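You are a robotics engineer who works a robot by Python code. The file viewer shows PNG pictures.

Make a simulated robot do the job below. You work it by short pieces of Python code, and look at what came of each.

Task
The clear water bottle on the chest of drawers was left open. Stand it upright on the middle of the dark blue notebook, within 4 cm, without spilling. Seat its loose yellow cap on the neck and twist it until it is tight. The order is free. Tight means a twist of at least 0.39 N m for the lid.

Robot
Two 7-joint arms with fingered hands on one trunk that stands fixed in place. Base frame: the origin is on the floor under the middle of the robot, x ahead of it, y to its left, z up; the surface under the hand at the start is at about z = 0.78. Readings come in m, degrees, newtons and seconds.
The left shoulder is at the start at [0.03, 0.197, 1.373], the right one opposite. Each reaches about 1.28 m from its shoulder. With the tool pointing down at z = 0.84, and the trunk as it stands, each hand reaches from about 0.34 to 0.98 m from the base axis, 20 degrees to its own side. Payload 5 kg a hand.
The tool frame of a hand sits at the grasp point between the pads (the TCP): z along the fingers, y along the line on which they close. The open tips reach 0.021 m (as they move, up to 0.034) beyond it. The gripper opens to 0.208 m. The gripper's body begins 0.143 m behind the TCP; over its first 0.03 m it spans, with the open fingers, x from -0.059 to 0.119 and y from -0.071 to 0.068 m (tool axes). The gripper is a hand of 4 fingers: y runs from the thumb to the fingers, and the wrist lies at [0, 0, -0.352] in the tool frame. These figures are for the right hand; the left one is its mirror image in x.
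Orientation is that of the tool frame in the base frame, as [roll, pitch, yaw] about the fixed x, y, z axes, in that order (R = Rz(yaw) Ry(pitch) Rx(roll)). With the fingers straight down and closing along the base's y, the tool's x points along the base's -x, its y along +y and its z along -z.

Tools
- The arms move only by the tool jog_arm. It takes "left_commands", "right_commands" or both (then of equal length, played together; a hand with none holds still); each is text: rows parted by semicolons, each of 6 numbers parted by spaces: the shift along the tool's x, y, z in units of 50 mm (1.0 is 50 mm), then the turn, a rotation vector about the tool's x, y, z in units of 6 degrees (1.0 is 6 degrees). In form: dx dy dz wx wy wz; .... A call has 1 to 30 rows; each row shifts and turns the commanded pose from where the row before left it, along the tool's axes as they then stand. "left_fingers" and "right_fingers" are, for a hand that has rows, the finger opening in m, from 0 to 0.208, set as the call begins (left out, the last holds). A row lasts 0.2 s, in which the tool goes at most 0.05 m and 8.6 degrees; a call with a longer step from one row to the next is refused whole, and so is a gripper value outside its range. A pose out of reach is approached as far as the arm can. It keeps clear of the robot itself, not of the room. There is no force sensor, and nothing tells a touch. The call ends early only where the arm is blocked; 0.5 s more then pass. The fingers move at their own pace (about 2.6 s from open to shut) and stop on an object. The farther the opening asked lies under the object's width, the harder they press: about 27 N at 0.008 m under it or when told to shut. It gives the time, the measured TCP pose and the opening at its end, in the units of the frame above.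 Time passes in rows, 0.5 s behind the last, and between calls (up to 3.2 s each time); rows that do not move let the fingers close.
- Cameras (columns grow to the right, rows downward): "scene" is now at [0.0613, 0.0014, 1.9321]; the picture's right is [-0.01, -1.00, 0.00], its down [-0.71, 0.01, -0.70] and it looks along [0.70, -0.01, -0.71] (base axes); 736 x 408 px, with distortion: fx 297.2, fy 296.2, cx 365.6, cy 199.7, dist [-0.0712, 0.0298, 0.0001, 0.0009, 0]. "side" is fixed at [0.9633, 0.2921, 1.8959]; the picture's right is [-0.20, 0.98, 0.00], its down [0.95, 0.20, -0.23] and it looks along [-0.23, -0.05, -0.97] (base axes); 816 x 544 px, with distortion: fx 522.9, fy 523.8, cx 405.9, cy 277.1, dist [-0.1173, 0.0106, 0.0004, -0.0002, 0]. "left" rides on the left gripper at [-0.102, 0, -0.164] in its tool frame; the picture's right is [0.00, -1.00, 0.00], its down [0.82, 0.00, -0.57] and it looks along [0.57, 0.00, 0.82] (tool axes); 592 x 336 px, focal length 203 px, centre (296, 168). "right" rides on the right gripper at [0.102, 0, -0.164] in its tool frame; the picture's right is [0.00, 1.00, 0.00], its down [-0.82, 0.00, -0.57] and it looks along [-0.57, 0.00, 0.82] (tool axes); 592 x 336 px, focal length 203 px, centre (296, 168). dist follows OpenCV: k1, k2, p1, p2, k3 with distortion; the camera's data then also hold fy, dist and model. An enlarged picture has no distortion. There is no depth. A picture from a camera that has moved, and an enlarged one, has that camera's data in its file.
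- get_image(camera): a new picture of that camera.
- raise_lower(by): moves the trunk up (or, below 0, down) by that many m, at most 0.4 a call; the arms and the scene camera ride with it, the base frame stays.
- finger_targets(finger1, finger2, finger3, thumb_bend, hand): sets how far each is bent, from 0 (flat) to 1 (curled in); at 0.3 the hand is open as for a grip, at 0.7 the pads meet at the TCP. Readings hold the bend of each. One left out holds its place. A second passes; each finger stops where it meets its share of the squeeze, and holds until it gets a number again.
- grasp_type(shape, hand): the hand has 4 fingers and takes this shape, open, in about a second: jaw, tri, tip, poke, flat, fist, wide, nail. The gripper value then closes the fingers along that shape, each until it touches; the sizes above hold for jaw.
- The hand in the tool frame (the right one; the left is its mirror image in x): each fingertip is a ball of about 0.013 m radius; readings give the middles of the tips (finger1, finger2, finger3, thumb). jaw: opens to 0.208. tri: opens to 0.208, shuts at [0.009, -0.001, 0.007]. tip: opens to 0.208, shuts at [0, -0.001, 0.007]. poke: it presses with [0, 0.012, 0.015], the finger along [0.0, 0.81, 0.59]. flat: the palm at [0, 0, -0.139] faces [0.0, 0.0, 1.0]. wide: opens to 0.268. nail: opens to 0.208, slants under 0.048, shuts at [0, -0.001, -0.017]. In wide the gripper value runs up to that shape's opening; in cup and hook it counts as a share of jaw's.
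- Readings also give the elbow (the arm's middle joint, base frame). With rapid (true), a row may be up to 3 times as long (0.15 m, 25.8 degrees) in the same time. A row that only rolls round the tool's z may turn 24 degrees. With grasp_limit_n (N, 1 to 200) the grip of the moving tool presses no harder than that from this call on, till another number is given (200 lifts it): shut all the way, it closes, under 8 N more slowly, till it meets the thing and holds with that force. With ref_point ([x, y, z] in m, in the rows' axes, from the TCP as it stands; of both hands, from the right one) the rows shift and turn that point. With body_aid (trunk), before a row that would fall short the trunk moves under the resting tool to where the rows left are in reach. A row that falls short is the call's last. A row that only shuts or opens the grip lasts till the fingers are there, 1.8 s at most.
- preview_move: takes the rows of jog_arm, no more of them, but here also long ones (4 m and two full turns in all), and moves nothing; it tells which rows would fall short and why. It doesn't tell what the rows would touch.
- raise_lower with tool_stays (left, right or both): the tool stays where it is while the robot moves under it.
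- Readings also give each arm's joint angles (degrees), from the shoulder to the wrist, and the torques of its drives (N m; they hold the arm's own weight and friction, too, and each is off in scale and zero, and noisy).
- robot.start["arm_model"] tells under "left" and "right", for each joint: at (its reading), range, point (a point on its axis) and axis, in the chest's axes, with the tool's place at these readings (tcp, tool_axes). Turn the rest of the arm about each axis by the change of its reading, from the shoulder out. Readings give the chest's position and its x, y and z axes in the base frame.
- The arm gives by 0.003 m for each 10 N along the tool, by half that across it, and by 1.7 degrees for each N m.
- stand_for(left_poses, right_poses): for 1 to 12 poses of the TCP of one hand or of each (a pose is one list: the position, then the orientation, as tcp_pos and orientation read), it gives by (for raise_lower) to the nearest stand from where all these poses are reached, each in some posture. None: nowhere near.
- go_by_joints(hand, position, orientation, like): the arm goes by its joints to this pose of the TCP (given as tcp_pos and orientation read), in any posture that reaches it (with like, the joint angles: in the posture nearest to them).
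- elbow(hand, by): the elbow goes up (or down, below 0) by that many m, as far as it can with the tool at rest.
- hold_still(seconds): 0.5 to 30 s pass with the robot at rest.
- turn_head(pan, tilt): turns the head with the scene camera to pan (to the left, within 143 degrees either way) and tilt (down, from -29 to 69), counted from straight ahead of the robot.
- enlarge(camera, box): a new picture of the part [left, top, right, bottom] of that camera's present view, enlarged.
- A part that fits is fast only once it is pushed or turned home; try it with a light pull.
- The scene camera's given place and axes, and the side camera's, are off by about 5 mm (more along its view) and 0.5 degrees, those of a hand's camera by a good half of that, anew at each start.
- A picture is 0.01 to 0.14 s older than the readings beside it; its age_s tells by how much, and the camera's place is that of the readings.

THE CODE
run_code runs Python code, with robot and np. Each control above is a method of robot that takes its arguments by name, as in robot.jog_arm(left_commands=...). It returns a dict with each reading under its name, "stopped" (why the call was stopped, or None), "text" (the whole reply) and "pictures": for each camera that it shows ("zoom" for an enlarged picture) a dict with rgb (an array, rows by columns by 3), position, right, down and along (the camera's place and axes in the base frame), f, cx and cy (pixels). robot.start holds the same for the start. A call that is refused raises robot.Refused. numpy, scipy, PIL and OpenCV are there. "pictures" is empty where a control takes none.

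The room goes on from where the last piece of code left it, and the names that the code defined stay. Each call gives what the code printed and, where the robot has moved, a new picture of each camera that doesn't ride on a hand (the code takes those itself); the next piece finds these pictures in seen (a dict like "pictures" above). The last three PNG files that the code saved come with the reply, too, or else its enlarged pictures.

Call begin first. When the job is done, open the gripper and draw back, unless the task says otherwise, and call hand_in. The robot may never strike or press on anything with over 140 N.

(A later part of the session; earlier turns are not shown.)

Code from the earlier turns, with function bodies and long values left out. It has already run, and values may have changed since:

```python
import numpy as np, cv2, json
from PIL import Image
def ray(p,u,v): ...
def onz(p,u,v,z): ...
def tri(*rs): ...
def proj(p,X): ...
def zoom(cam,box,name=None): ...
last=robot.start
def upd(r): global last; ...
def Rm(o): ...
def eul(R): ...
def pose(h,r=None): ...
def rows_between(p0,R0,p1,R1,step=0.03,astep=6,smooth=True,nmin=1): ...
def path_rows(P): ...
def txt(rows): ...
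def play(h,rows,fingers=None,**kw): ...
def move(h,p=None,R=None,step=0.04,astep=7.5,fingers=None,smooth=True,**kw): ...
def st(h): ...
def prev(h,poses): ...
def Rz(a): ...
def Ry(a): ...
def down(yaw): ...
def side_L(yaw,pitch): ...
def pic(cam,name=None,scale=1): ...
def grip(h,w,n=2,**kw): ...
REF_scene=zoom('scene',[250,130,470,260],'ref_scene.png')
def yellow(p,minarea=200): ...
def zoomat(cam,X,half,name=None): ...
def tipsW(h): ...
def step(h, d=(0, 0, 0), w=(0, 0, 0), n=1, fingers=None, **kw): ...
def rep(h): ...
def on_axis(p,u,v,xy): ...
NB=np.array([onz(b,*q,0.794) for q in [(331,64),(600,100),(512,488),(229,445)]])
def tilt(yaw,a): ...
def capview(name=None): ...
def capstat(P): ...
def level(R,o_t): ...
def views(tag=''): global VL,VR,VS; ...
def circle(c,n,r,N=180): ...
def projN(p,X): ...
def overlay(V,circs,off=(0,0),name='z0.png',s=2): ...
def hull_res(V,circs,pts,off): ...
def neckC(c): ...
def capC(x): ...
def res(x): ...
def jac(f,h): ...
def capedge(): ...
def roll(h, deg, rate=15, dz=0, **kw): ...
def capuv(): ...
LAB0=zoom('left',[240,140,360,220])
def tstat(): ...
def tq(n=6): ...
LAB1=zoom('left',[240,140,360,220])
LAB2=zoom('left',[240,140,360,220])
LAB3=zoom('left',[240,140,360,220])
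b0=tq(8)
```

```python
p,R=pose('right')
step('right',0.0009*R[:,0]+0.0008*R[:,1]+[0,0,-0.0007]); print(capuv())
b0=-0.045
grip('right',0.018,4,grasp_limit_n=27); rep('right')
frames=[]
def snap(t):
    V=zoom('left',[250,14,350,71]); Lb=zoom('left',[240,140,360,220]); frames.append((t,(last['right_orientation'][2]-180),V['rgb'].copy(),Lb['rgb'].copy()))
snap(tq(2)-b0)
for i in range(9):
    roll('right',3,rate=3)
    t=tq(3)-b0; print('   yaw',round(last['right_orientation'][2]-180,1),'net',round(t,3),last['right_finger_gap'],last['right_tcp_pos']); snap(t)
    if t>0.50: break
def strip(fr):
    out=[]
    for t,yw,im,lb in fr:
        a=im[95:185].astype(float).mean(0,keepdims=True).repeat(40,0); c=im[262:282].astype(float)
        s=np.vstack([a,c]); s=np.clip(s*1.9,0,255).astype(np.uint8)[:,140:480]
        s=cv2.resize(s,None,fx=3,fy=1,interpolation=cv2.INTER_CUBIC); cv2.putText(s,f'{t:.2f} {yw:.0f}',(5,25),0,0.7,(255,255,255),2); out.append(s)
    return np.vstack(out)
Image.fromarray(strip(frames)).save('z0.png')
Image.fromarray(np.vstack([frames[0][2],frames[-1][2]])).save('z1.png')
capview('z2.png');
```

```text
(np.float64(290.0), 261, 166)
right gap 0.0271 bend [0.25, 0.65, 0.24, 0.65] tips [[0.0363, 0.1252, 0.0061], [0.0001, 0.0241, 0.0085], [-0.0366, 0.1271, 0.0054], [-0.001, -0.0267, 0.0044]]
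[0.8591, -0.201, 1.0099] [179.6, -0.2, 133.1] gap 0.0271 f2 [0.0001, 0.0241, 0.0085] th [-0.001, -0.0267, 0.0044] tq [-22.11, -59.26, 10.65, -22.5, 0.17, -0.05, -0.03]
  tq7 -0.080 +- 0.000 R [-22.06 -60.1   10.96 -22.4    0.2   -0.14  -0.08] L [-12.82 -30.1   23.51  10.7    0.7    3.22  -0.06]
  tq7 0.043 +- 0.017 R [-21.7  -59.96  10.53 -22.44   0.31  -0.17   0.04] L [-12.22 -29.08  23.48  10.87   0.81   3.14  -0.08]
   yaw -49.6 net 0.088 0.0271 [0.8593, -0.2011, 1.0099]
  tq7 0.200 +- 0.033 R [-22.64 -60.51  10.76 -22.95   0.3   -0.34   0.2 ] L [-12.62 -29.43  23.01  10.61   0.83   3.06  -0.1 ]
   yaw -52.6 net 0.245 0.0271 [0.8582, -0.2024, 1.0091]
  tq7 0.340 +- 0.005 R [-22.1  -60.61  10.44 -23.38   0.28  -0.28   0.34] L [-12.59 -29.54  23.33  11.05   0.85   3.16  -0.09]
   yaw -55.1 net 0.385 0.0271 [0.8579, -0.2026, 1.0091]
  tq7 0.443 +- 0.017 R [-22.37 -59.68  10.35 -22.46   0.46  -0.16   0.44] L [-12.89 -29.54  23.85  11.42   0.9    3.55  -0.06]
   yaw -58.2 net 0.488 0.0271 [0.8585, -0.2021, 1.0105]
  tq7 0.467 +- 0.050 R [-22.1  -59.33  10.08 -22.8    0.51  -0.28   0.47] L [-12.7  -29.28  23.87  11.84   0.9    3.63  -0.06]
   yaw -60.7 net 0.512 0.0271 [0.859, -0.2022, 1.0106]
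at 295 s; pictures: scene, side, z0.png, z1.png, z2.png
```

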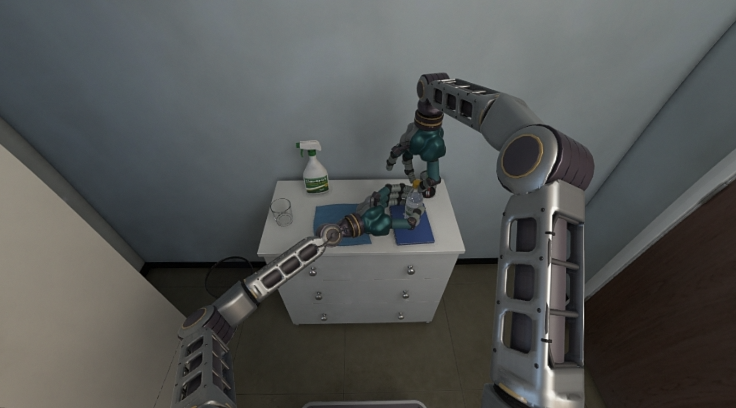

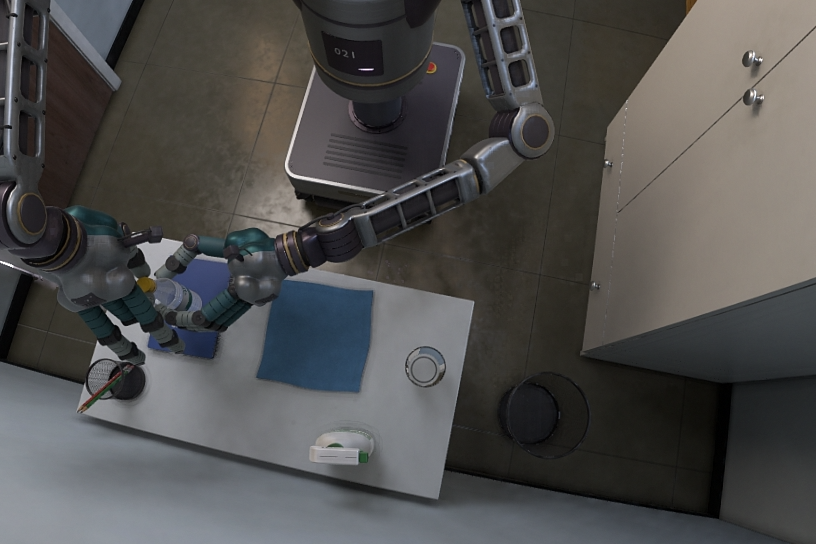

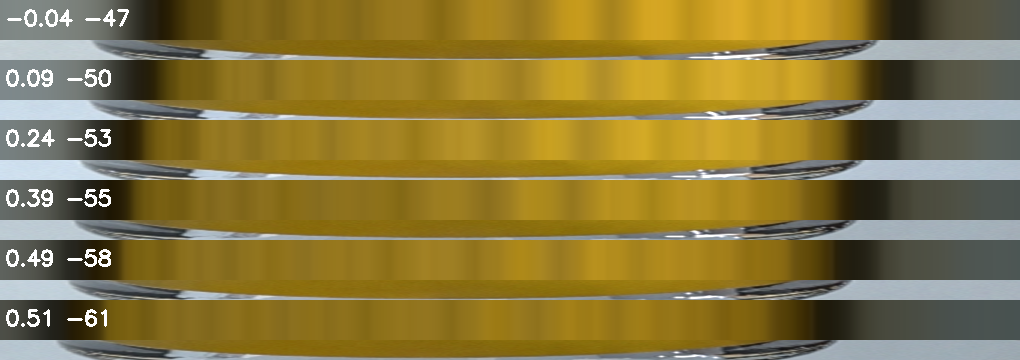

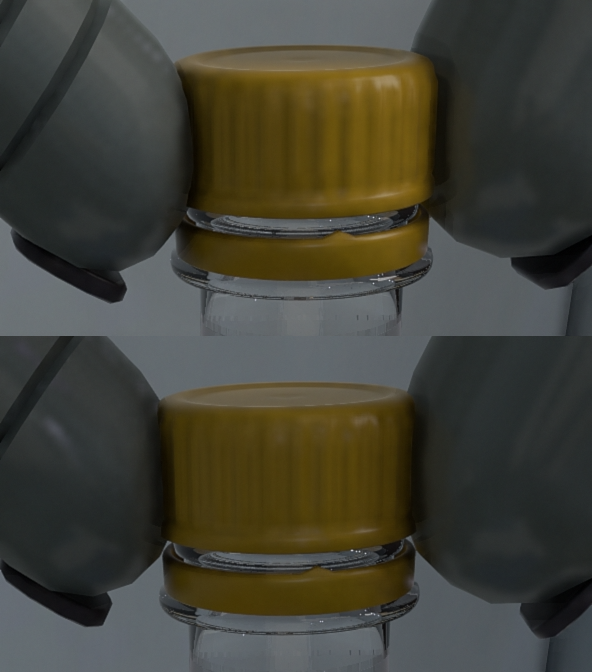

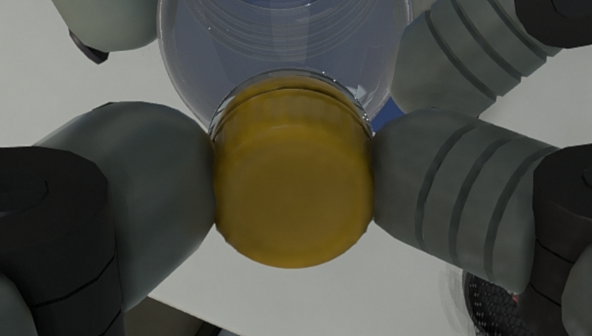

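```python
roll('right',-5,rate=2.5); tq(2)
grip('right',0.06,3); 
step('right',(0,0,0.09),n=5)
FIN0=zoom('left',[250,14,350,71],'z0.png')
move('right',[0.60,-0.48,1.18],down(-10),fingers=0.12)
grip('left',0.066,3); grip('left',0.12,3); rep('left')
p,R=pose('left')
move('left',p-0.11*R[:,2]+[0,0,0.02],R,step=0.02)
FIN1=pic('left','z1.png',1.5)
move('left',[0.70,0.12,1.06],side_L(-45,10))
move('left',[0.68,0.46,1.14],side_L(-10,25))
FINS=zoomat('side',[0.86,-0.2,0.87],100,'z2.png')
```

```text
tq7 0.235 +- 0.018 R [-22.4  -60.77  10.84 -22.59   0.54   0.02   0.24] L [-12.31 -29.52  23.06  10.67   0.68   3.3   -0.04]
right gap 0.0585 bend [0.0, 0.59, 0.0, 0.59] tips [[0.037, 0.1635, -0.0191], [-0.0003, 0.0418, 0.0094], [-0.0366, 0.1636, -0.0194], [0.0001, -0.045, 0.0059]]
right [0.6003, -0.4795, 1.1798] [-179.9, -0.2, 170.2] gap 0.12 q [27.1, 12.1, 16.2, 86.8, -23.7, 78.3, -87.3] elb [0.158, -0.4072, 1.5853] t 305.1
left gap 0.0661 bend [0.58, 0.57, 0.58, 0.57] tips [[-0.0368, 0.0451, 0.0082], [0.0003, 0.0457, 0.0076], [0.0369, 0.0453, 0.0077], [-0.0001, -0.0488, 0.006]]
left gap 0.1194 bend [0.47, 0.47, 0.47, 0.47] tips [[-0.0371, 0.0719, 0.008], [0.0006, 0.0718, 0.0088], [0.0373, 0.072, 0.0079], [-0.0001, -0.0751, 0.0056]]
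[0.8563, -0.1982, 0.9063] [-179.6, 85.0, 120.5] gap 0.1194 f2 [0.0006, 0.0718, 0.0088] th [-0.0001, -0.0751, 0.0056] tq [-14.13, -28.86, 25.06, 12.87, 0.9, 3.85, -0.08]
left [0.8007, -0.1047, 0.9346] [179.7, 84.8, 120.0] gap 0.1195 q [59.0, 103.3, 77.9, 105.7, 101.1, -16.3, -130.4] elb [0.3048, 0.5073, 0.9326] t 310.3
left [0.7012, 0.1224, 1.0604] [-180.0, 80.2, 134.7] gap 0.1194 q [84.2, 83.4, 88.3, 131.2, 77.0, -18.7, -87.0] elb [0.1221, 0.655, 1.0618] t 313.4
left [0.6782, 0.4603, 1.1384] [-179.5, 64.8, 170.4] gap 0.1194 q [104.4, 69.7, 111.2, 129.0, 77.4, -40.7, -64.2] elb [-0.039, 0.6722, 1.1903] t 316.7
at 317 s; pictures: scene, side, z0.png, z1.png, z2.png
```

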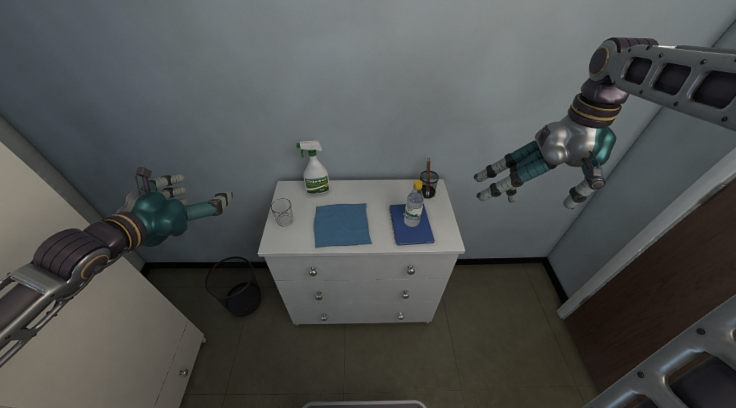

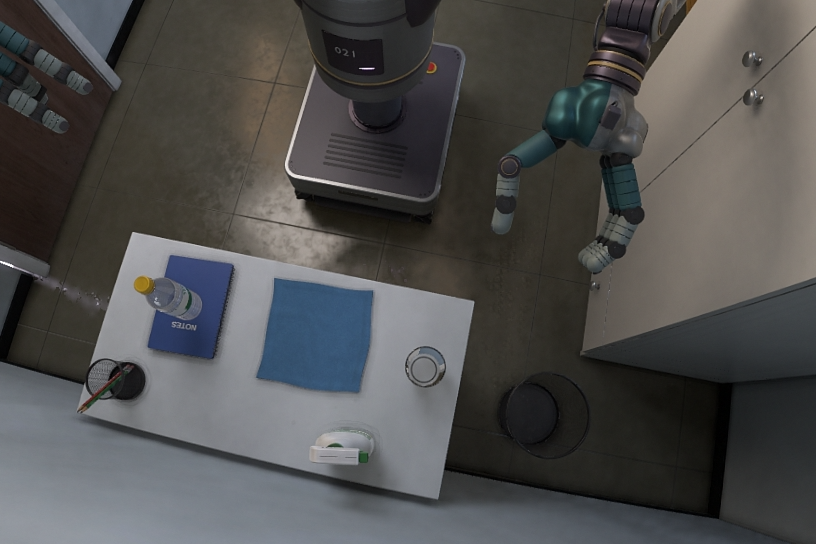

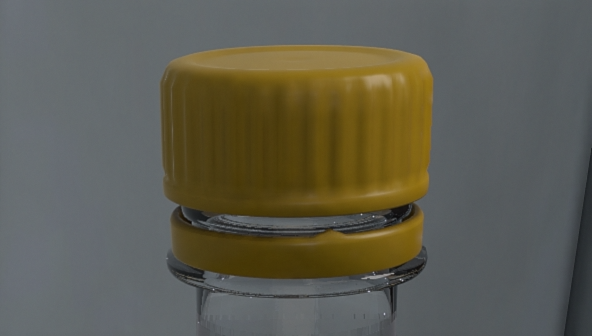

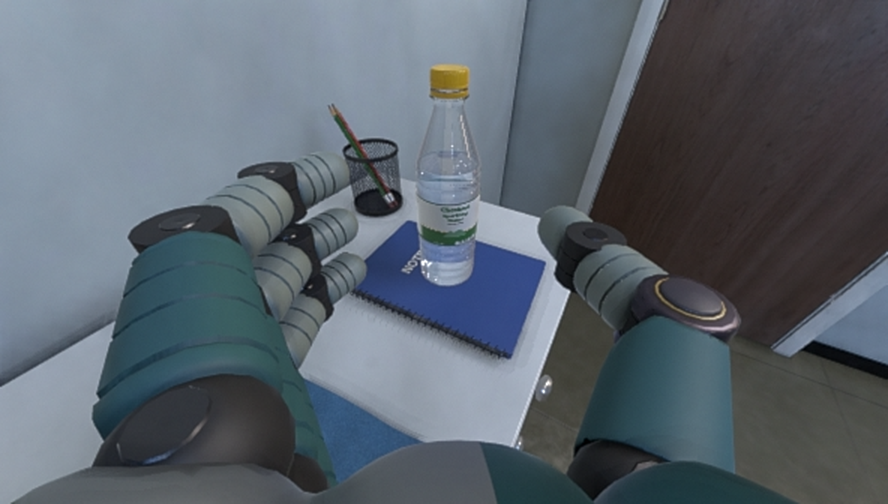

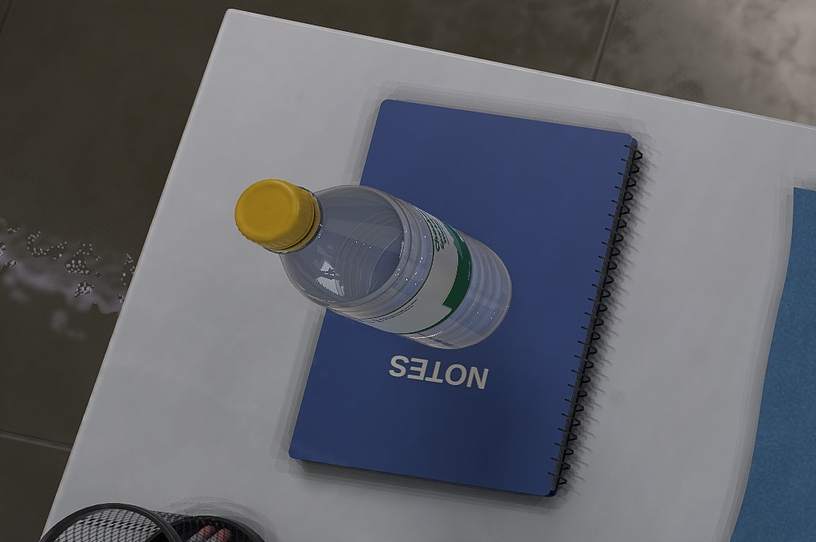

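```python
NB2=np.array([onz(FINS,*q,0.794) for q in [(383,98),(635,133),(552,497),(287,457)]])
capw=onz(FINS,270,211,1.0075)
print('notebook mid',NB2.mean(0),'shift',NB2.mean(0)-NB.mean(0),'cap',capw,'offset',np.linalg.norm(capw[:2]-NB2.mean(0)[:2]))
now=zoom('scene',[250,130,470,260])
Image.fromarray(np.vstack([REF_scene['rgb'],now['rgb']])).save('z0.png')
```

```text
notebook mid [ 0.86   -0.2096  0.794 ] shift [-0.0001 -0.0004  0.    ] cap [ 0.8615 -0.2121  1.0075] offset 0.002933384918092317
at 317 s; pictures: z0.png
```

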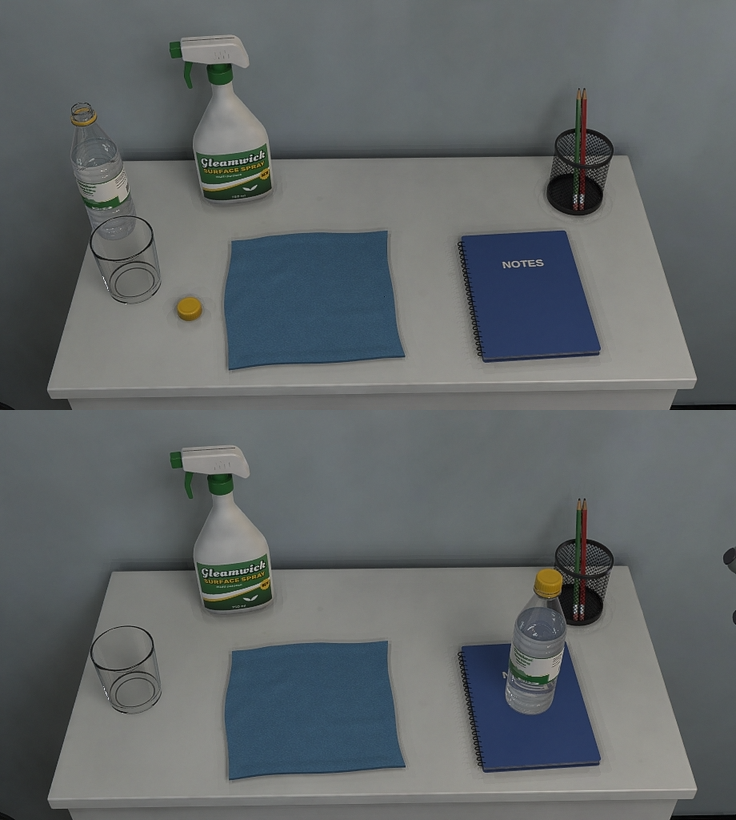

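Request:
hand_in()

```text
Handed in.
```

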